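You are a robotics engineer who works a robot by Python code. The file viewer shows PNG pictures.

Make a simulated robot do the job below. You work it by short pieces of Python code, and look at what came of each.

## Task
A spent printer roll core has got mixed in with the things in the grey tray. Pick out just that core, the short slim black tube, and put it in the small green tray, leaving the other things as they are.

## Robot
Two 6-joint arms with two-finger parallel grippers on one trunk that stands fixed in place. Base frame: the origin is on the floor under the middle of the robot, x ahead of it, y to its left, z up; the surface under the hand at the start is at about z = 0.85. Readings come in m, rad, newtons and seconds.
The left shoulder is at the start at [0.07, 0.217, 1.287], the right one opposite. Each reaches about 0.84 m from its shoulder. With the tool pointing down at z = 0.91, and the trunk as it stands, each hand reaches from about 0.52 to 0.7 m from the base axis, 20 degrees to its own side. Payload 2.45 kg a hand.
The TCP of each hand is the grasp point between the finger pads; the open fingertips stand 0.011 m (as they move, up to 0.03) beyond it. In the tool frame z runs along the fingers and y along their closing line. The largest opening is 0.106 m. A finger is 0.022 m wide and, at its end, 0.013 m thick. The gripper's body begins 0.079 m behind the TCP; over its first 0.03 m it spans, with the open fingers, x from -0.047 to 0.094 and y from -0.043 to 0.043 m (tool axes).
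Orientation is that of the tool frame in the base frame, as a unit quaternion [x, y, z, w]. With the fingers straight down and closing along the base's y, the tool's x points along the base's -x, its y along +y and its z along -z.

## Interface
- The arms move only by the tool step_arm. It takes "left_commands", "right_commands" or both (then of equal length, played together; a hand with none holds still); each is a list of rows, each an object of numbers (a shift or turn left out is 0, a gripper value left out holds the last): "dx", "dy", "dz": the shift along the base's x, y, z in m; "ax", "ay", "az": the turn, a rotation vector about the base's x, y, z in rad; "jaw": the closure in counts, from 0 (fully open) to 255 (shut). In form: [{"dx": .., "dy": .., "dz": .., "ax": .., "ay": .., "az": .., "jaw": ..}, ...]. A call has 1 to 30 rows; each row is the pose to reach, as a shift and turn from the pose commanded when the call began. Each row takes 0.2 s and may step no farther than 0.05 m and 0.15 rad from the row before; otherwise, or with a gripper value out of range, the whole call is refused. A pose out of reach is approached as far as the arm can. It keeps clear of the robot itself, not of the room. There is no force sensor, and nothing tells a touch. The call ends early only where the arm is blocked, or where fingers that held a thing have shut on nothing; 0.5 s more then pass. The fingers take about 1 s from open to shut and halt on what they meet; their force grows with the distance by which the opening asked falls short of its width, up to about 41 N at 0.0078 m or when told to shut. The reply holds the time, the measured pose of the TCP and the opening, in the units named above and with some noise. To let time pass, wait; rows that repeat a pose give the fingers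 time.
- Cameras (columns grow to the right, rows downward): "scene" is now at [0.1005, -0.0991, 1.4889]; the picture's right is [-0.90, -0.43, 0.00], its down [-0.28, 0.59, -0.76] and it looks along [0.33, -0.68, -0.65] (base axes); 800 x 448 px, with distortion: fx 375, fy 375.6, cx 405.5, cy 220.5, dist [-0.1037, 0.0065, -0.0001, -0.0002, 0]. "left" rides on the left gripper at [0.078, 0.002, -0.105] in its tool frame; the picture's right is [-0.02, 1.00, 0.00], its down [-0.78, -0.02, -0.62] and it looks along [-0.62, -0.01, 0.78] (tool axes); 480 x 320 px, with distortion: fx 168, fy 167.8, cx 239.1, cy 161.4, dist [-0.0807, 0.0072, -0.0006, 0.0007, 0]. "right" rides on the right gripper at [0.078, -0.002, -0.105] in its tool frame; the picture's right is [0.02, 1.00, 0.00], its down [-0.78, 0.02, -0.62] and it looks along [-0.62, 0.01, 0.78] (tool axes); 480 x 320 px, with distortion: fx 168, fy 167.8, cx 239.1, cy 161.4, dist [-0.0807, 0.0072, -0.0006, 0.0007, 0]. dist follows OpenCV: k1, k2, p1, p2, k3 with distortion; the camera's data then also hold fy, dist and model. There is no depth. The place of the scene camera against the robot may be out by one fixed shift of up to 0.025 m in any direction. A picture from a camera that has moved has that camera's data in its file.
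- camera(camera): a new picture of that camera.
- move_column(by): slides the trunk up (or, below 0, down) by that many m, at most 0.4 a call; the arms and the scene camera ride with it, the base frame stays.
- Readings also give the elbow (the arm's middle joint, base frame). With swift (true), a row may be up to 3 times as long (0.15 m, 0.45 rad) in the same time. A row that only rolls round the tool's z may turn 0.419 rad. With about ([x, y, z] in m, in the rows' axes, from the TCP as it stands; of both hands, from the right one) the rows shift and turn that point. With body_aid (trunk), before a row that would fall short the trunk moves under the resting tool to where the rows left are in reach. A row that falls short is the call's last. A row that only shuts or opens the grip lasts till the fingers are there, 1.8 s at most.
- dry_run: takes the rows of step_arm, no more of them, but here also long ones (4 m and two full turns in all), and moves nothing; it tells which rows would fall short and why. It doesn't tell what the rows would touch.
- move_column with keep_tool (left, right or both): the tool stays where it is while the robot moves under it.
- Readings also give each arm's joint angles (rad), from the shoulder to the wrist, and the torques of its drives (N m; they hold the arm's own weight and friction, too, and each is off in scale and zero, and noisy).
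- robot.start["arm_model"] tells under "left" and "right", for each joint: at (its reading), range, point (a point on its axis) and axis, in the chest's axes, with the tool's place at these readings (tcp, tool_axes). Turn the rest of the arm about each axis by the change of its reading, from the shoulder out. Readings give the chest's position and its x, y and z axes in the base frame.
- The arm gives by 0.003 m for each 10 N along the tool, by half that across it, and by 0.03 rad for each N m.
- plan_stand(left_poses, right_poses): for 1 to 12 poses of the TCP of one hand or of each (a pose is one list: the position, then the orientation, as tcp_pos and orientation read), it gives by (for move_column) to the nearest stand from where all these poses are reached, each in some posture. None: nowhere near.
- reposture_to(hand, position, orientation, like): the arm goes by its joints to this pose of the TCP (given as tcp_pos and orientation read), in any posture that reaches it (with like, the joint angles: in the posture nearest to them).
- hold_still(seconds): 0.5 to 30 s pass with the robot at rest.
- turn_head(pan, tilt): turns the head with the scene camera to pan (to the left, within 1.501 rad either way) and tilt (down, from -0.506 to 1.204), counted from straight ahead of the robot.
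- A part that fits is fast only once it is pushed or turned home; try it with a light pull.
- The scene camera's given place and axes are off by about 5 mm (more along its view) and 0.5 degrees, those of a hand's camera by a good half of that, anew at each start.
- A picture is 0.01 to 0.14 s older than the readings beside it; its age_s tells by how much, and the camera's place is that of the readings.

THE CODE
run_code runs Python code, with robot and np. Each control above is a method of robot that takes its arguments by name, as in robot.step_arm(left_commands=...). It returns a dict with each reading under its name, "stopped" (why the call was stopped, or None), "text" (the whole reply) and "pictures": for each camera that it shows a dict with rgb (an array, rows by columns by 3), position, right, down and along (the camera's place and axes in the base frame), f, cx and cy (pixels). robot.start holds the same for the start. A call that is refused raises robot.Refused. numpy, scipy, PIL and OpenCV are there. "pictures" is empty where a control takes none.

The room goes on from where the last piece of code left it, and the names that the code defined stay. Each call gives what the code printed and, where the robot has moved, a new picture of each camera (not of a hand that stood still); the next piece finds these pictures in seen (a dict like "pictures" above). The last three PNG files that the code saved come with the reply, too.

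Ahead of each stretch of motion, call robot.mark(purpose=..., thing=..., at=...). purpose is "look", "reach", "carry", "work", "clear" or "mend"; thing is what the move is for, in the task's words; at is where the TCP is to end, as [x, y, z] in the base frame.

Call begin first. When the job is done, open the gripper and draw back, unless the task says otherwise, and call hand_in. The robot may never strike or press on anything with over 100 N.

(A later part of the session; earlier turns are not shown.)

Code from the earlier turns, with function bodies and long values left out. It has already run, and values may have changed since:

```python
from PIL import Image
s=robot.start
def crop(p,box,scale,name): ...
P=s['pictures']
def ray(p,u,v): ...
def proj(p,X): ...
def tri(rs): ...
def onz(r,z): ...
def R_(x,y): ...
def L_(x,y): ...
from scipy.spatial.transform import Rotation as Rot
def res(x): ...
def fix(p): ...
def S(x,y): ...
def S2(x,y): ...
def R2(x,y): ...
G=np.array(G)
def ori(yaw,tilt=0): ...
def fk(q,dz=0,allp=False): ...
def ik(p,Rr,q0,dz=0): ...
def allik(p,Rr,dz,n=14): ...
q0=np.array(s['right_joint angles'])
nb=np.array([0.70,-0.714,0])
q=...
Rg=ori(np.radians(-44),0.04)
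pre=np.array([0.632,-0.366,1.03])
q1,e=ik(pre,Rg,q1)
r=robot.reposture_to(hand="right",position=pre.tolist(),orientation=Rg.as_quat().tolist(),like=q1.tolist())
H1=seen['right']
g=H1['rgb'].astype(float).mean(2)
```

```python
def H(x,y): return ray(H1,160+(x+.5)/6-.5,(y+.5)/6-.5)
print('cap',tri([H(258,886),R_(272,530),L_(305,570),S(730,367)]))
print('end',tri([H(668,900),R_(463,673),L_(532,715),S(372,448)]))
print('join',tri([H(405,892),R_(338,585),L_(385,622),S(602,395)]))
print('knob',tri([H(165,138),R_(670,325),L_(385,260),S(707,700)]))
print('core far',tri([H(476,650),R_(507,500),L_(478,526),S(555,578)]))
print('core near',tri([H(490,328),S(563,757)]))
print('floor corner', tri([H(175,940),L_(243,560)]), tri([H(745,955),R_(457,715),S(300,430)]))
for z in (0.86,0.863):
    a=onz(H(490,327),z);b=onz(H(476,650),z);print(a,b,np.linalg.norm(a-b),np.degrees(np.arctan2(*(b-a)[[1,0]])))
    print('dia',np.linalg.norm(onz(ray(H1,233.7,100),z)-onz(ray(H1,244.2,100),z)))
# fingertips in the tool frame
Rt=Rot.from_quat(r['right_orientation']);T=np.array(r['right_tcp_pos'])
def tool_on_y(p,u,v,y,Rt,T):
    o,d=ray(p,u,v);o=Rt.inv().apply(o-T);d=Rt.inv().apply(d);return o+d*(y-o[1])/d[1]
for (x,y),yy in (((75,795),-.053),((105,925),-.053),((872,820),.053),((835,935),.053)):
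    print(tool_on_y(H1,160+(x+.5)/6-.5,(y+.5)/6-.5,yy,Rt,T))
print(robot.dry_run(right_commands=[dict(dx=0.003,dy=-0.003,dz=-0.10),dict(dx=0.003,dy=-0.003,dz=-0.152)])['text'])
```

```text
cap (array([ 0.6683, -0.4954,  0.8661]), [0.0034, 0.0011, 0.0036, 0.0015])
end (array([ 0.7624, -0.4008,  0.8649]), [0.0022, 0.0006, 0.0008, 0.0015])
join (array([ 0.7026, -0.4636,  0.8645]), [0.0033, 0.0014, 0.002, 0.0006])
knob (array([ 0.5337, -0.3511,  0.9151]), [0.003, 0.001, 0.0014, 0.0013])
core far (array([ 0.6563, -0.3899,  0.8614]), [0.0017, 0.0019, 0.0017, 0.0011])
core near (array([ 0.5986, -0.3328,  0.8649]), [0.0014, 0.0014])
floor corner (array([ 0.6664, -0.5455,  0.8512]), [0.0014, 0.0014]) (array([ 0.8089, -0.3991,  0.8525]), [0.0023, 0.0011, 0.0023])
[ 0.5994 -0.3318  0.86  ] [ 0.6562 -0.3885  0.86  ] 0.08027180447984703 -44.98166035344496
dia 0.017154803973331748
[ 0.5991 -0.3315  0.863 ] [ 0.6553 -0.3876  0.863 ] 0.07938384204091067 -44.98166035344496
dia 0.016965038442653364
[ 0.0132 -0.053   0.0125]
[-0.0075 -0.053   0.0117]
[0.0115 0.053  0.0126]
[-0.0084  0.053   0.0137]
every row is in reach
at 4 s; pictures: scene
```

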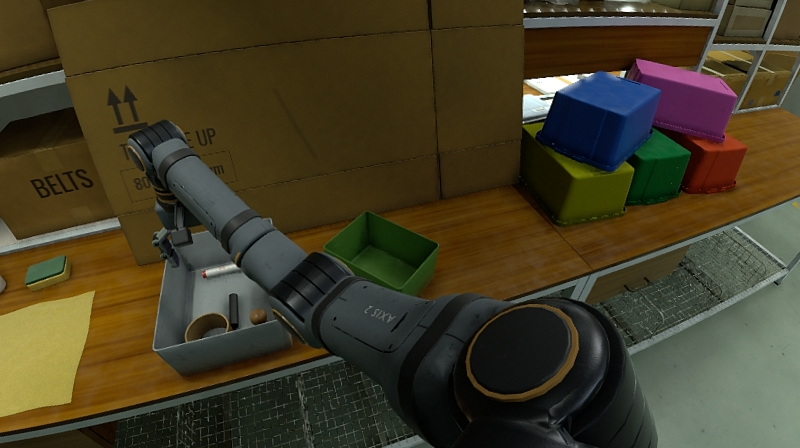

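```python
cmdP=pre.copy();cmdR=Rg
def rows_for(poses,jaws=None):
    out=[]
    for i,(p,Rr) in enumerate(poses):
        d=np.array(p)-cmdP;a=(Rr*cmdR.inv()).as_rotvec()
        row=dict(dx=float(d[0]),dy=float(d[1]),dz=float(d[2]),ax=float(a[0]),ay=float(a[1]),az=float(a[2]))
        if jaws is not None and jaws[i] is not None: row['jaw']=float(jaws[i])
        out.append(row)
    return out
def play(poses,jaws=None):
    global cmdP,cmdR,r
    r=robot.step_arm(right_commands=rows_for(poses,jaws))
    cmdP=np.array(poses[-1][0]);cmdR=poses[-1][1]
    print('stopped',r['stopped']);print('\n'.join(l for l in r['text'].split('\n') if not l.startswith('left')))
    return r
def line(p,Rr,n):
    a=(Rr*cmdR.inv()).as_rotvec();out=[]
    for i in range(1,n+1):
        t=i/n;t=0.5*t+0.5*(3*t*t-2*t**3)
        out.append((cmdP+(np.array(p)-cmdP)*t,Rot.from_rotvec(a*t)*cmdR))
    return out
Rg=ori(np.radians(-45),0.02)
robot.mark(purpose="reach",thing="printer roll core",at=[0.634,-0.3665,0.885])
play(line([0.634,-0.3665,0.925],Rg,6),[150]*6);
```

```text
stopped None
clock: 5.5
right_tcp_pos: [0.6323, -0.3654, 0.9232]
right_orientation: [0.381, 0.924, -0.005, 0.009]
right_grip_width: 0.0436
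right_joint angles: [0.874, 0.272, 0.0, 0.826, 0.161, -1.696, 0.595]
right_joint torques: [18.0, 3.88, 0.06, 7.27, 0.12, 0.1, 0.05]
right_elbow: [0.3063, -0.2951, 1.1257]
right joints allow a turn about the tool's z of: [2.269, -3.491]
trunk travel left (down, up): [-0.76, 0.18]
chest position: [0.0053, -0.0018, 1.287]
chest axes: [[1.0, 0.0, -0.0041], [0.0, 1.0, 0.0014], [0.0041, -0.0014, 1.0]]
head pan, tilt: [-1.124, 0.707]
at 6 s; pictures: scene, right
```

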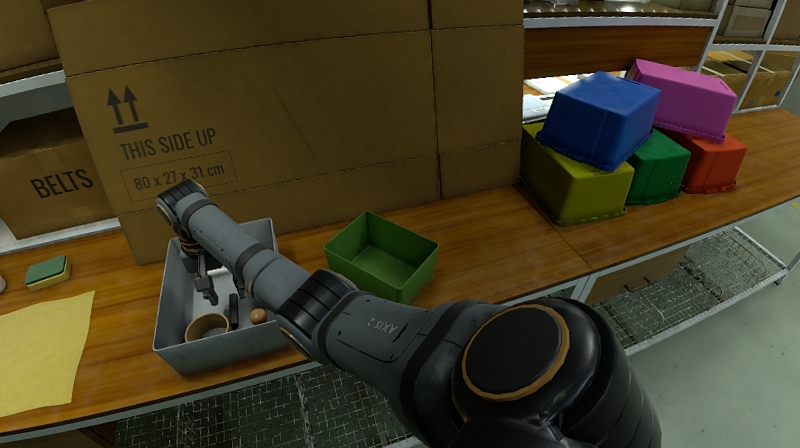

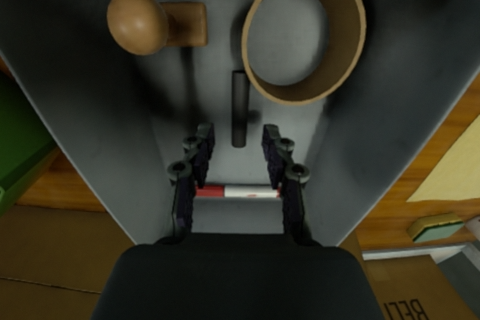

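```python
H2=seen['right'];print({a:b for a,b in H2.items() if a!='rgb'})
crop(H2,(160,50,330,220),6,'a.png')
g=H2['rgb'].astype(float).mean(2)
for v in (75,90,110,130,142): print(v,np.round(g[v,228:254]).astype(int))
print(np.round(g[65:78,240]),np.round(g[141:153,238]))
```

```text
{'position': array([ 0.5768, -0.3095,  1.027 ]), 'right': array([ 0.689 ,  0.7248, -0.0026]), 'down': array([ 0.5596, -0.5297,  0.6375]), 'along': array([ 0.4607, -0.4406, -0.7704]), 'f': 168.0, 'cx': 239.1, 'cy': 161.4, 'fy': 167.8, 'dist': array([-0.0807,  0.0072, -0.0006,  0.0007,  0.    ]), 'model': 'radial', 'age_s': 0.036}
75 [ 84  84  80  64  33  21  32  39  47  53  54  53  57  57  53  44  33  21
  15  44  85 106 106 105  92  60]
90 [77 76 72 52 25 22 31 39 47 50 52 55 57 59 54 46 38 32 27 20 23 45 67 78
 77 76]
110 [56 58 55 39 17 12 17 20 23 26 28 28 30 28 26 23 20 17 16 15 28 39 40 38
 35 34]
130 [70 69 63 43 20 15 17 22 23 23 24 24 23 21 18 16 14 13 29 54 67 70 71 74
 76 78]
142 [ 95  97  86  59  28  21  27  31  34  35  37  39  37  35  32  27  23  38
  84 109 111 109 108 110 110 113]
[42. 41. 39. 37. 27. 11.  0.  7. 31. 50. 57. 54. 56.] [ 37.  37.  38.  38.  38.  34.  57.  99. 118. 119. 118. 117.]
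at 6 s; pictures: a.png
```

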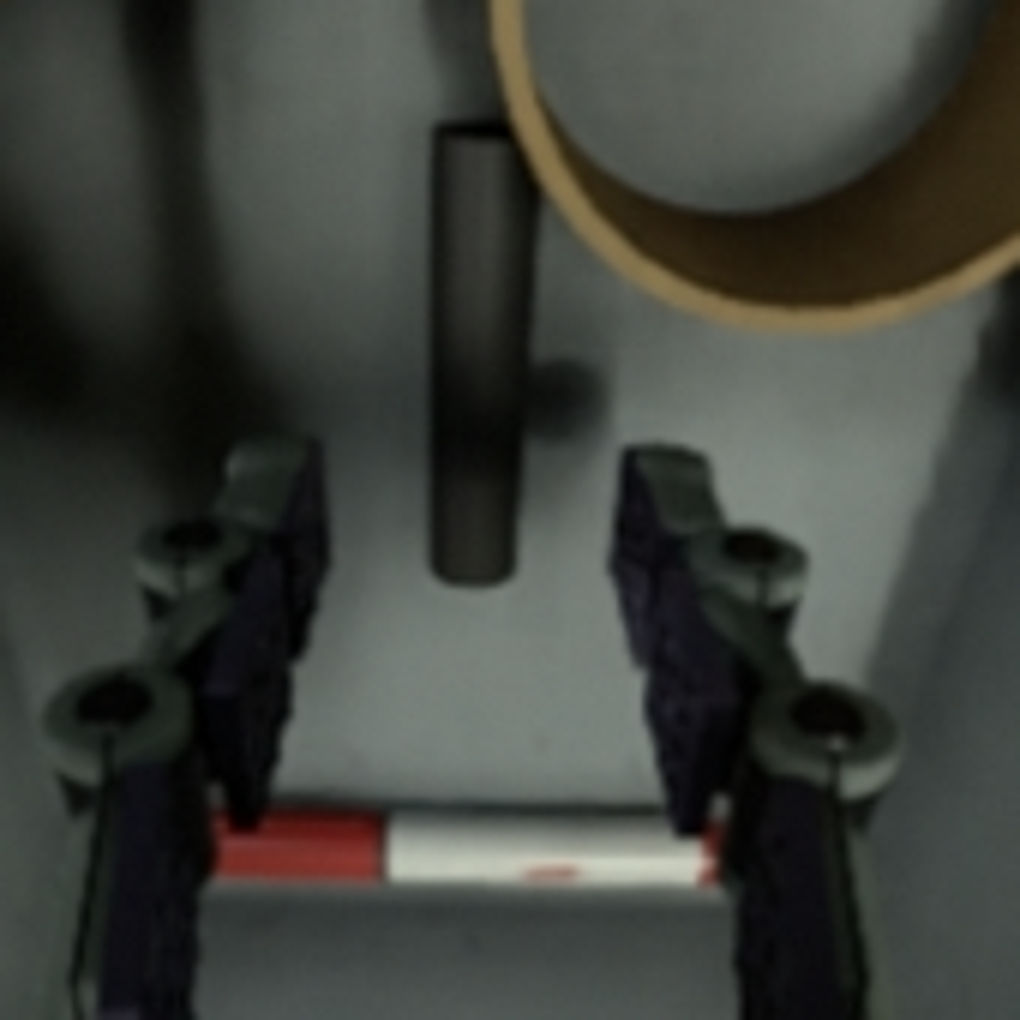

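```python
print('near top',tri([ray(H1,241.2,54.8),ray(H2,240,72.8)]))
print('far top',tri([ray(H1,238.9,109.2),ray(H2,238.4,147.5)]))
print('join',tri([H(405,892),ray(H2,160+386/6-.5,50+848/6-.5)]))
Rt=Rot.from_quat(r['right_orientation']);T=np.array(r['right_tcp_pos'])
for (x,y),yy in (((322,440),-.0218),((330,560),-.0218),((622,450),.0218),((611,565),.0218)):
    print(tool_on_y(H2,160+(x+.5)/6-.5,50+(y+.5)/6-.5,yy,Rt,T))
for z in (0.858,0.862,0.866):
    a,b=onz(ray(H2,231.1,142),z),onz(ray(H2,245.6,142),z)
    c,d=onz(ray(H2,231.3,75),z),onz(ray(H2,247.6,75),z)
    e,f=onz(ray(H1,233.6,105),z),onz(ray(H1,243.8,105),z)
    print(z,(a+b)/2,(c+d)/2,np.linalg.norm(a-b),np.linalg.norm(c-d),np.linalg.norm(e-f),Rt.inv().apply((a+b)/2-T),Rt.inv().apply((c+d)/2-T))
print('ring edge',Rt.inv().apply(onz(ray(H2,293,105),0.9)-T))
```

```text
near top (array([ 0.5999, -0.3316,  0.8658]), [0.0005, 0.0005])
far top (array([ 0.656 , -0.3874,  0.8676]), [0.0007, 0.0007])
join (array([ 0.7033, -0.4634,  0.8586]), [0.0006, 0.0006])
[ 0.0089 -0.0218  0.036 ]
[-0.0119 -0.0218  0.0348]
[0.0146 0.0218 0.0226]
[-0.0027  0.0218  0.0203]
0.858 [ 0.6554 -0.3861  0.858 ] [ 0.6024 -0.334   0.858 ] 0.01729905233843564 0.015153145445314539 0.017102557573114983 [-0.0297  0.0018  0.0658] [0.0446 0.0013 0.0643]
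0.862 [ 0.6536 -0.3843  0.862 ] [ 0.6018 -0.3335  0.862 ] 0.016889607312673856 0.014794491115247868 0.01685215409473854 [-0.0271  0.0018  0.0618] [0.0454 0.0013 0.0603]
0.866 [ 0.6517 -0.3825  0.866 ] [ 0.6012 -0.3329  0.866 ] 0.016480162286912074 0.014435836785181313 0.016601750616362102 [-0.0246  0.0017  0.0577] [0.0461 0.0013 0.0563]
ring edge [0.0321 0.0432 0.0224]
at 6 s; pictures: none, as the robot has not moved
```

```python
gp=[0.6345,-0.366,0.886]
robot.mark(purpose="reach",thing="printer roll core",at=gp)
ps=line(gp,Rg,4)
play(ps+[ps[-1]],[150]*4+[226]);
```

```text
stopped None
clock: 7.8
right_tcp_pos: [0.635, -0.3654, 0.8852]
right_orientation: [0.381, 0.925, -0.004, 0.008]
right_grip_width: 0.0175
right_joint angles: [0.89, 0.258, 0.0, 0.682, 0.15, -1.571, 0.581]
right_joint torques: [17.89, 4.31, -0.25, 7.23, 0.13, -0.1, -0.01]
right_elbow: [0.3117, -0.2951, 1.1281]
right joints allow a turn about the tool's z of: [2.269, -3.491]
trunk travel left (down, up): [-0.76, 0.18]
chest position: [0.0053, -0.0017, 1.287]
chest axes: [[1.0, 0.0, -0.0041], [0.0, 1.0, 0.0014], [0.0041, -0.0014, 1.0]]
head pan, tilt: [-1.124, 0.707]
at 8 s; pictures: scene, right
```

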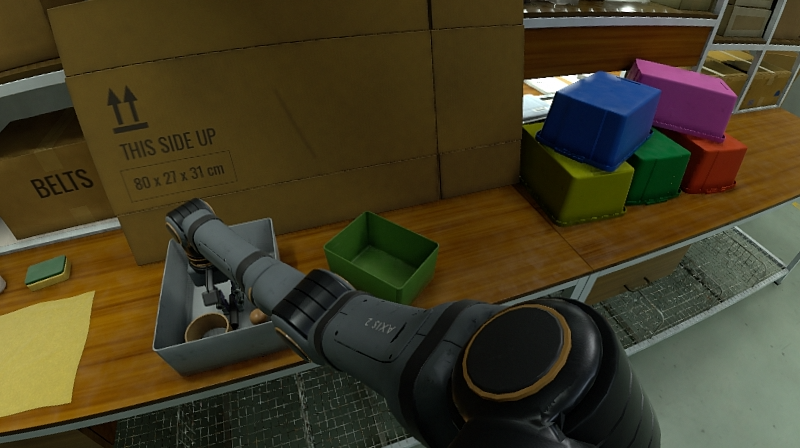

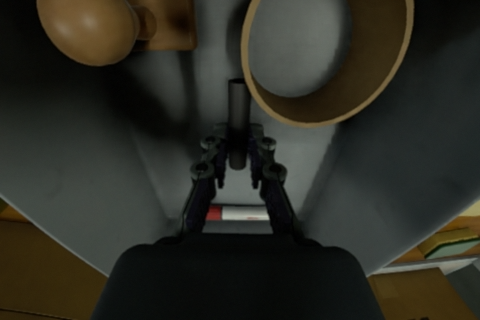

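```python
H3=seen['right']
im=Image.fromarray((255*(H3['rgb']/255.)**0.6).astype(np.uint8)).crop((170,60,310,200)).resize((980,980),Image.BICUBIC);im.save('a.png')
D=np.radians
way=[([0.6345,-0.369,0.897],-45,0.02),
([0.6345,-0.372,0.922],-45,0.03),
([0.634,-0.374,0.955],-45,0.04),
([0.631,-0.379,0.988],-44,0.06),
([0.622,-0.393,1.012],-42,0.08),
([0.600,-0.420,1.022],-38,0.10),
([0.570,-0.450,1.024],-33,0.11),
([0.538,-0.480,1.024],-28,0.11),
([0.506,-0.510,1.024],-23,0.11),
([0.474,-0.538,1.024],-18,0.11),
([0.444,-0.562,1.021],-14,0.11),
([0.424,-0.577,1.012],-11,0.10),
([0.418,-0.582,0.998],-9,0.08)]
down=[([0.416,-0.584,0.965],-9,0.05),([0.416,-0.584,0.93],-9,0.03),([0.416,-0.584,0.9],-9,0.02),([0.416,-0.584,0.886],-9,0.02)]
poses=[(np.array(p),ori(D(y),t)) for p,y,t in way+down]
q=np.array(r['right_joint angles'])
for p,Rr in poses:
    q,e=ik(p,Rr,q);print(p,q,round(e,4))
print(robot.dry_run(right_commands=rows_for(poses))['text'])
```

```text
[ 0.6345 -0.369   0.897 ] [ 0.9199  0.2622  0.      0.6533  0.1468 -1.5729  0.5779] 0.0
[ 0.6345 -0.372   0.922 ] [ 0.9064  0.2738  0.      0.7517  0.1518 -1.65    0.5839] 0.0
[ 0.634 -0.374  0.955] [ 0.9077  0.2856  0.      0.8496  0.1553 -1.7409  0.5901] 0.0
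[ 0.631 -0.379  0.988] [ 0.9063  0.3037  0.      0.9511  0.1603 -1.8244  0.5755] 0.0
[ 0.622 -0.393  1.012] [ 0.8885  0.3445  0.      1.047   0.1879 -1.8869  0.5347] 0.0
[ 0.6   -0.42   1.022] [ 0.8151  0.434   0.      1.1749  0.276  -1.928   0.4632] 0.0
[ 0.57  -0.45   1.024] [ 0.7125  0.5593  0.      1.2971  0.4207 -1.9432  0.3946] 0.0
[ 0.538 -0.48   1.024] [ 0.603   0.7082  0.      1.3858  0.5996 -1.9256  0.3389] 0.0
[ 0.506 -0.51   1.024] [ 0.4771  0.882   0.      1.4479  0.8048 -1.8624  0.2873] 0.0
[ 0.474 -0.538  1.024] [ 0.3102  1.0924  0.      1.492   1.045  -1.7371  0.2358] 0.0
[ 0.444 -0.562  1.021] [ 0.0183  1.4025  0.      1.5205  1.3805 -1.4727  0.1958] 0.0
[ 0.424 -0.577  1.012] [-0.1753  1.5707  0.      1.4779  1.5786 -1.3119  0.0996] 0.008
[ 0.418 -0.582  0.998] [-0.2162  1.5707  0.      1.4584  1.5931 -1.288   0.0426] 0.0063
[ 0.416 -0.584  0.965] [-0.1065  1.3816  0.      1.433   1.3969 -1.3895  0.0208] 0.0
[ 0.416 -0.584  0.93 ] [ 0.0033  1.2     0.      1.3668  1.2074 -1.4706 -0.0334] 0.0
[ 0.416 -0.584  0.9  ] [ 0.0508  1.0959  0.      1.3042  1.1    -1.4795 -0.0801] 0.0
[ 0.416 -0.584  0.886] [ 0.064   1.057   0.      1.2753  1.0614 -1.4692 -0.1003] 0.0
right hand would fall short: row 12, 13 (row 12: the arm can't take that pose from this posture; short by 0.023 m and 0.052 rad; another posture of the arm reaches the last pose; with body_aid the robot looks for a place from which the rows are in reach)
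at 8 s; pictures: scene, a.png
```

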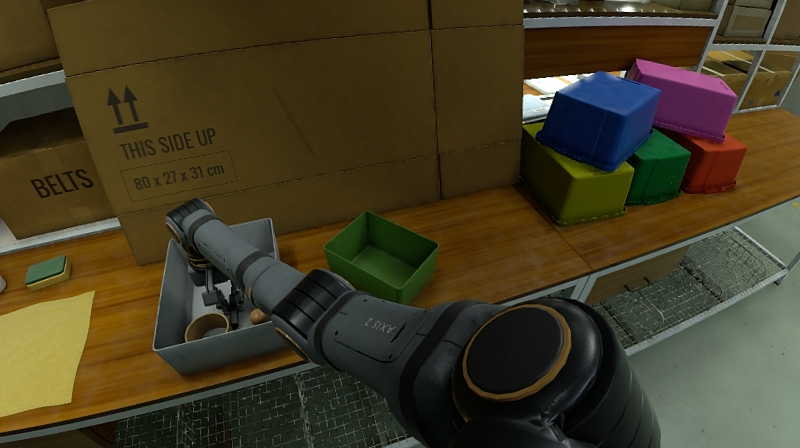

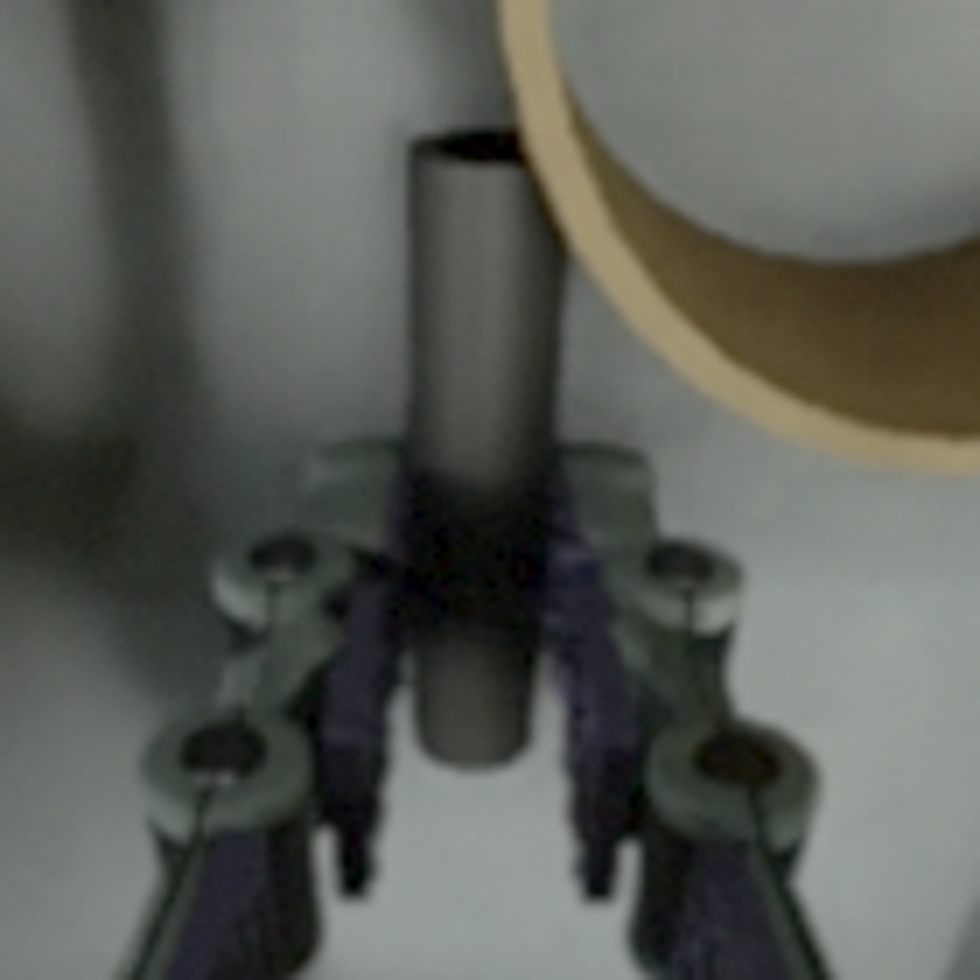

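```python
def ori3(y,t,rl=0): return Rot.from_euler('z',D(y))*Rot.from_euler('x',-rl)*Rot.from_euler('y',-t)*Rot.from_quat([0,1,0,0])
way=[([0.6345,-0.369,0.897],-45,0.02,0),
([0.6345,-0.372,0.922],-45,0.03,0),
([0.634,-0.374,0.955],-45,0.04,0),
([0.631,-0.379,0.988],-44,0.06,0),
([0.622,-0.393,1.010],-42,0.08,0),
([0.602,-0.420,1.019],-38,0.09,0),
([0.574,-0.452,1.020],-33,0.09,0),
([0.544,-0.484,1.020],-28,0.075,0.01),
([0.513,-0.514,1.020],-23,0.05,0.025),
([0.482,-0.542,1.020],-18,0.025,0.04),
([0.454,-0.564,1.017],-14,0.0,0.05),
([0.436,-0.576,1.008],-11,-0.01,0.05),
([0.430,-0.580,0.994],-9,-0.01,0.045)]
down=[([0.428,-0.582,0.965],-9,0.0,0.03),([0.426,-0.584,0.93],-9,0.01,0.015),([0.425,-0.584,0.9],-9,0.02,0),([0.425,-0.584,0.886],-9,0.02,0)]
poses=[(np.array(p),ori3(y,t,rl)) for p,y,t,rl in way+down]
q=np.array(r['right_joint angles'])
for p,Rr in poses:
    q,e=ik(p,Rr,q);print(p,q,round(e,4))
print(robot.dry_run(right_commands=rows_for(poses))['text'])
```

```text
[ 0.6345 -0.369   0.897 ] [ 0.9199  0.2622  0.      0.6533  0.1468 -1.5729  0.5779] 0.0
[ 0.6345 -0.372   0.922 ] [ 0.9064  0.2738  0.      0.7517  0.1518 -1.65    0.5839] 0.0
[ 0.634 -0.374  0.955] [ 0.9077  0.2856  0.      0.8496  0.1553 -1.7409  0.5901] 0.0
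[ 0.631 -0.379  0.988] [ 0.9063  0.3037  0.      0.9511  0.1603 -1.8244  0.5755] 0.0
[ 0.622 -0.393  1.01 ] [ 0.8857  0.3442  0.      1.0454  0.1882 -1.8826  0.5349] 0.0
[ 0.602 -0.42   1.019] [ 0.8272  0.4289  0.      1.1461  0.2713 -1.9204  0.457 ] 0.0
[ 0.574 -0.452  1.02 ] [ 0.7413  0.5467  0.      1.2405  0.4034 -1.9366  0.3733] 0.0
[ 0.544 -0.484  1.02 ] [ 0.6617  0.6705  0.      1.2975  0.5382 -1.9407  0.2886] 0.0
[ 0.513 -0.514  1.02 ] [ 0.5803  0.7953  0.      1.3341  0.6704 -1.934   0.2034] 0.0
[ 0.482 -0.542  1.02 ] [ 0.4837  0.9274  0.      1.3636  0.81   -1.9044  0.1221] 0.0
[ 0.454 -0.564  1.017] [ 0.3703  1.055   0.      1.3859  0.9502 -1.849   0.0634] 0.0
[ 0.436 -0.576  1.008] [ 0.2554  1.1528  0.      1.4024  1.0681 -1.7666  0.0263] 0.0
[ 0.43  -0.58   0.994] [ 0.1942  1.1791  0.      1.3989  1.1082 -1.707  -0.0086] 0.0
[ 0.428 -0.582  0.965] [ 0.1491  1.1549  0.      1.3691  1.1051 -1.6355 -0.0295] 0.0
[ 0.426 -0.584  0.93 ] [ 0.1238  1.1024  0.      1.3193  1.0734 -1.5679 -0.0669] 0.0
[ 0.425 -0.584  0.9  ] [ 0.1174  1.0478  0.      1.268   1.0393 -1.5148 -0.1045] 0.0
[ 0.425 -0.584  0.886] [ 0.1269  1.0136  0.      1.2385  1.0055 -1.4995 -0.1239] 0.0
every row is in reach
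at 8 s; pictures: scene
```

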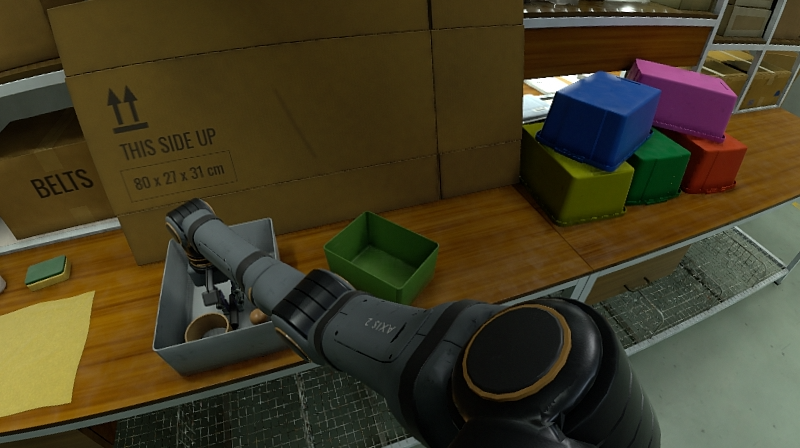

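```python
robot.mark(purpose="carry",thing="printer roll core",at=[0.425,-0.584,0.886])
play(poses[:len(way)]);
```

```text
stopped None
clock: 11.0
right_tcp_pos: [0.4309, -0.5807, 0.9937]
right_orientation: [0.081, 0.996, -0.021, -0.009]
right_grip_width: 0.0175
right_joint angles: [0.173, 1.208, 0.0, 1.414, 1.14, -1.698, 0.007]
right_joint torques: [8.98, 15.52, -0.14, 2.72, 0.06, 0.1, 0.13]
right_elbow: [0.1127, -0.4948, 1.1883]
right joints allow a turn about the tool's z of: [2.967, -2.967]
trunk travel left (down, up): [-0.76, 0.18]
chest position: [0.0034, -0.0031, 1.2874]
chest axes: [[1.0, 0.0, -0.0033], [0.0, 1.0, 0.0024], [0.0033, -0.0024, 1.0]]
head pan, tilt: [-1.124, 0.707]
at 11 s; pictures: scene, right
```

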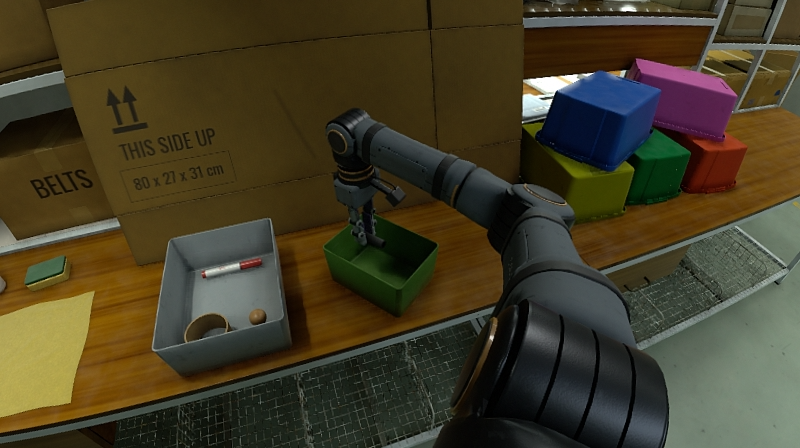

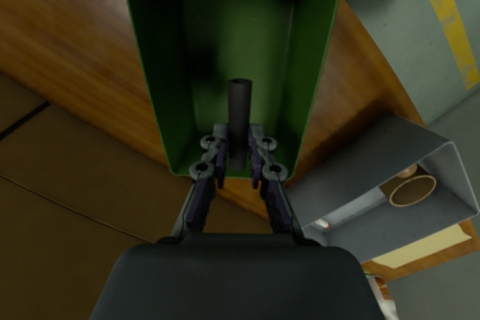

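```python
H4=seen['right']
print(proj(H4,G))
im=Image.fromarray((255*(H4['rgb']/255.)**0.55).astype(np.uint8)).crop((120,0,350,200)).resize((1150,1000),Image.BICUBIC);im.save('a.png')
print(tri([ray(H4,170.5,174),R2(222,840),S2(400,128)]),tri([ray(H4,294,178),R2(700,905),S2(142,342)]))
for uv in [(128,2),(337,2),(200,176),(275,179)]: print(onz(ray(H4,*uv),0.955))
```

```text
[[293.6247 178.6432]
 [173.7901 173.1119]
 [122.7262 -62.2575]
 [353.1548 -59.3907]]
(array([ 0.4818, -0.6743,  0.9475]), [0.0025, 0.0017, 0.0014]) (array([ 0.4976, -0.5268,  0.9555]), [0.0006, 0.0007, 0.0011])
[ 0.3206 -0.6446  0.955 ]
[ 0.342  -0.5047  0.955 ]
[ 0.4833 -0.6364  0.955 ]
[ 0.4967 -0.5485  0.955 ]
at 11 s; pictures: a.png
```

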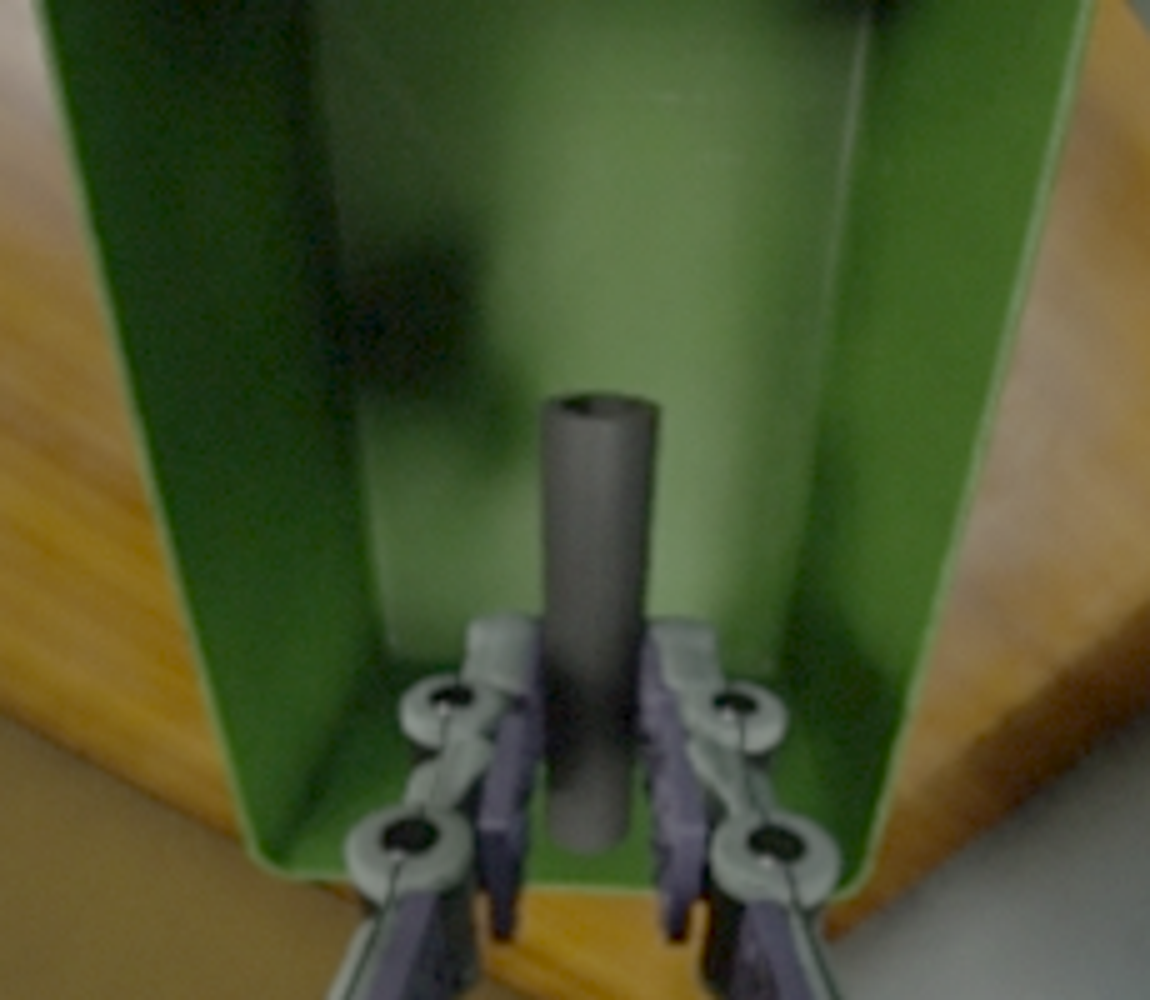

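```python
print('floor',tri([ray(H4,120+392/5-.5,657/5-.5),R2(365,705),S2(418,335)]))
down=[([0.427,-0.584,0.972],-9,0.0,0.035),([0.424,-0.587,0.942],-9,0.01,0.02),([0.422,-0.588,0.914],-9,0.02,0.005),([0.421,-0.588,0.895],-9,0.02,0),([0.421,-0.588,0.8865],-9,0.02,0)]
poses=[(np.array(p),ori3(y,t,rl)) for p,y,t,rl in down]
t=robot.dry_run(right_commands=rows_for(poses))['text'];print(t)
if 'every row' in t:
    robot.mark(purpose="carry",thing="printer roll core",at=[0.421,-0.588,0.8865])
    play(poses)
```

```text
floor (array([ 0.4734, -0.6617,  0.8511]), [0.0006, 0.0017, 0.0015])
every row is in reach
stopped None
clock: 12.5
right_tcp_pos: [0.422, -0.5894, 0.8853]
right_orientation: [0.079, 0.997, -0.001, 0.01]
right_grip_width: 0.0175
right_joint angles: [0.079, 1.058, 0.0, 1.265, 1.058, -1.475, -0.106]
right_joint torques: [8.75, 14.78, 0.12, 3.2, -0.03, 0.11, 0.0]
right_elbow: [0.1107, -0.4747, 1.1447]
right joints allow a turn about the tool's z of: [3.142, -2.793]
trunk travel left (down, up): [-0.76, 0.18]
chest position: [0.0031, -0.0031, 1.2874]
chest axes: [[1.0, 0.0, -0.0031], [0.0, 1.0, 0.0023], [0.0031, -0.0023, 1.0]]
head pan, tilt: [-1.124, 0.707]
at 13 s; pictures: scene, right
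```

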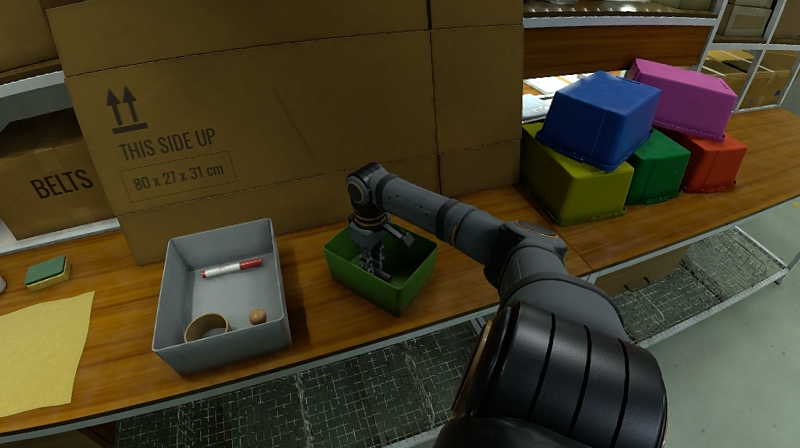

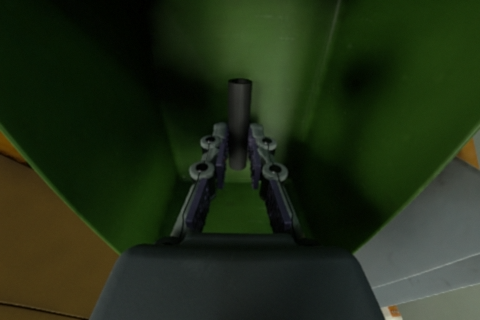

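```python
up=[([0.421,-0.588,0.8865],-9,0.02,0),([0.421,-0.588,0.903],-9,0.02,0),([0.423,-0.587,0.935],-9,0.01,0.015),([0.427,-0.584,0.972],-9,0.0,0.035),([0.434,-0.578,1.008],-9,0,0.045),([0.445,-0.570,1.04],-9,0,0.045),([0.455,-0.563,1.065],-9,0.005,0.04),([0.461,-0.559,1.08],-9,0.01,0.04)]
poses=[(np.array(p),ori3(y,t,rl)) for p,y,t,rl in up]
jaws=[155,155,155,155,155,255,255,0]
jaws=[155,155,155,155,155,100,40,0]
q=np.array(r['right_joint angles'])
for p,Rr in poses:
    q,e=ik(p,Rr,q);print(p,q,round(e,4))
t=robot.dry_run(right_commands=rows_for(poses,jaws))['text'];print(t)
if 'every row' in t:
    robot.mark(purpose="clear",thing="printer roll core",at=up[-1][0])
    play(poses,jaws)
```

```text
[ 0.421  -0.588   0.8865] [ 0.1094  1.0317  0.      1.2387  1.0277 -1.4878 -0.1272] 0.0
[ 0.421 -0.588  0.903] [ 0.0966  1.0737  0.      1.273   1.0694 -1.5039 -0.1041] 0.0
[ 0.423 -0.587  0.935] [ 0.1057  1.1309  0.      1.3268  1.1049 -1.5599 -0.0632] 0.0
[ 0.427 -0.584  0.972] [ 0.1458  1.1749  0.      1.3766  1.1206 -1.639  -0.0247] 0.0
[ 0.434 -0.578  1.008] [ 0.2198  1.1879  0.      1.4114  1.1143 -1.729   0.0003] 0.0
[ 0.445 -0.57   1.04 ] [ 0.3494  1.1386  0.      1.4135  1.0458 -1.851  -0.0044] 0.0
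[ 0.455 -0.563  1.065] [ 0.4608  1.0873  0.      1.4047  0.9798 -1.9441 -0.017 ] 0.0
[ 0.461 -0.559  1.08 ] [ 0.5262  1.0555  0.      1.3987  0.9352 -1.9956 -0.0264] 0.0
every row is in reach
stopped None
clock: 15.3
right_tcp_pos: [0.4611, -0.5595, 1.0806]
right_orientation: [0.079, 0.997, -0.019, 0.003]
right_grip_width: 0.1059
right_joint angles: [0.503, 1.086, 0.0, 1.421, 0.977, -1.986, -0.003]
right_joint torques: [11.37, 12.44, 0.07, 3.25, 0.01, -0.07, -0.01]
right_elbow: [0.1623, -0.4808, 1.18]
right joints allow a turn about the tool's z of: [2.967, -2.967]
trunk travel left (down, up): [-0.76, 0.18]
chest position: [0.0032, -0.0031, 1.2874]
chest axes: [[1.0, 0.0, -0.0032], [0.0, 1.0, 0.0023], [0.0032, -0.0023, 1.0]]
head pan, tilt: [-1.124, 0.707]
at 15 s; pictures: scene, right
```

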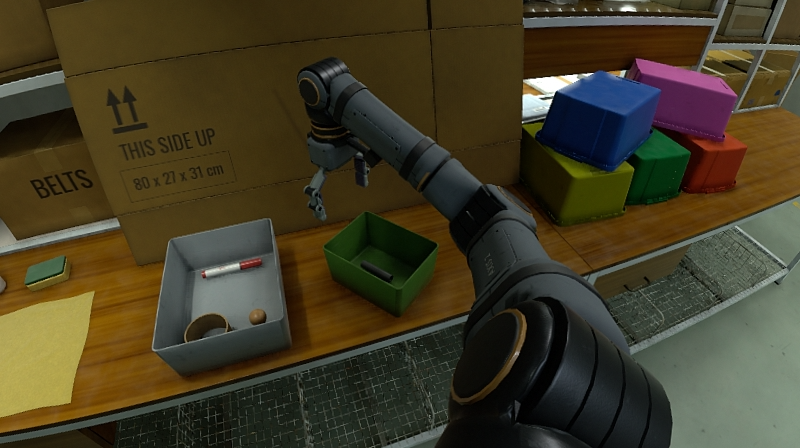

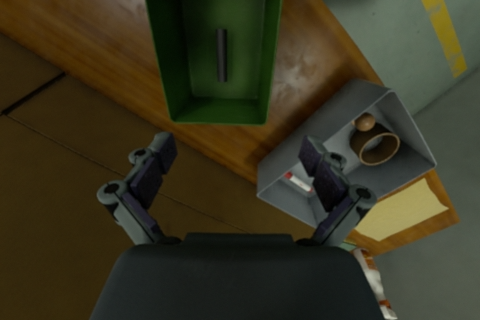

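```python
now=robot.camera(camera="scene")['pictures']['scene']
both=np.vstack([P['scene']['rgb'][200:385,140:450],now['rgb'][200:385,140:450]])
Image.fromarray(both).resize((310*3,370*3),Image.BICUBIC).save('a.png')
```

```text
at 15 s; pictures: a.png
```

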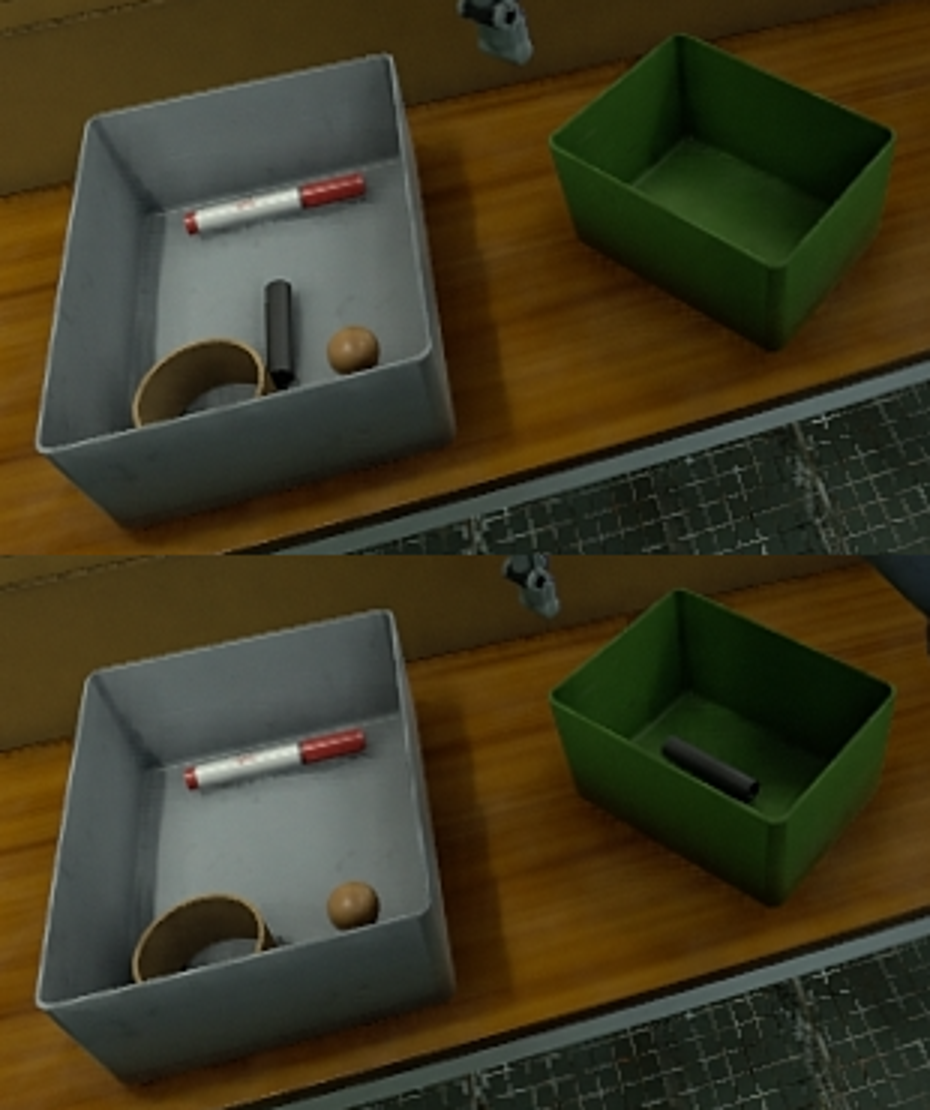

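Request:
hand_in()

```text
Handed in.
```

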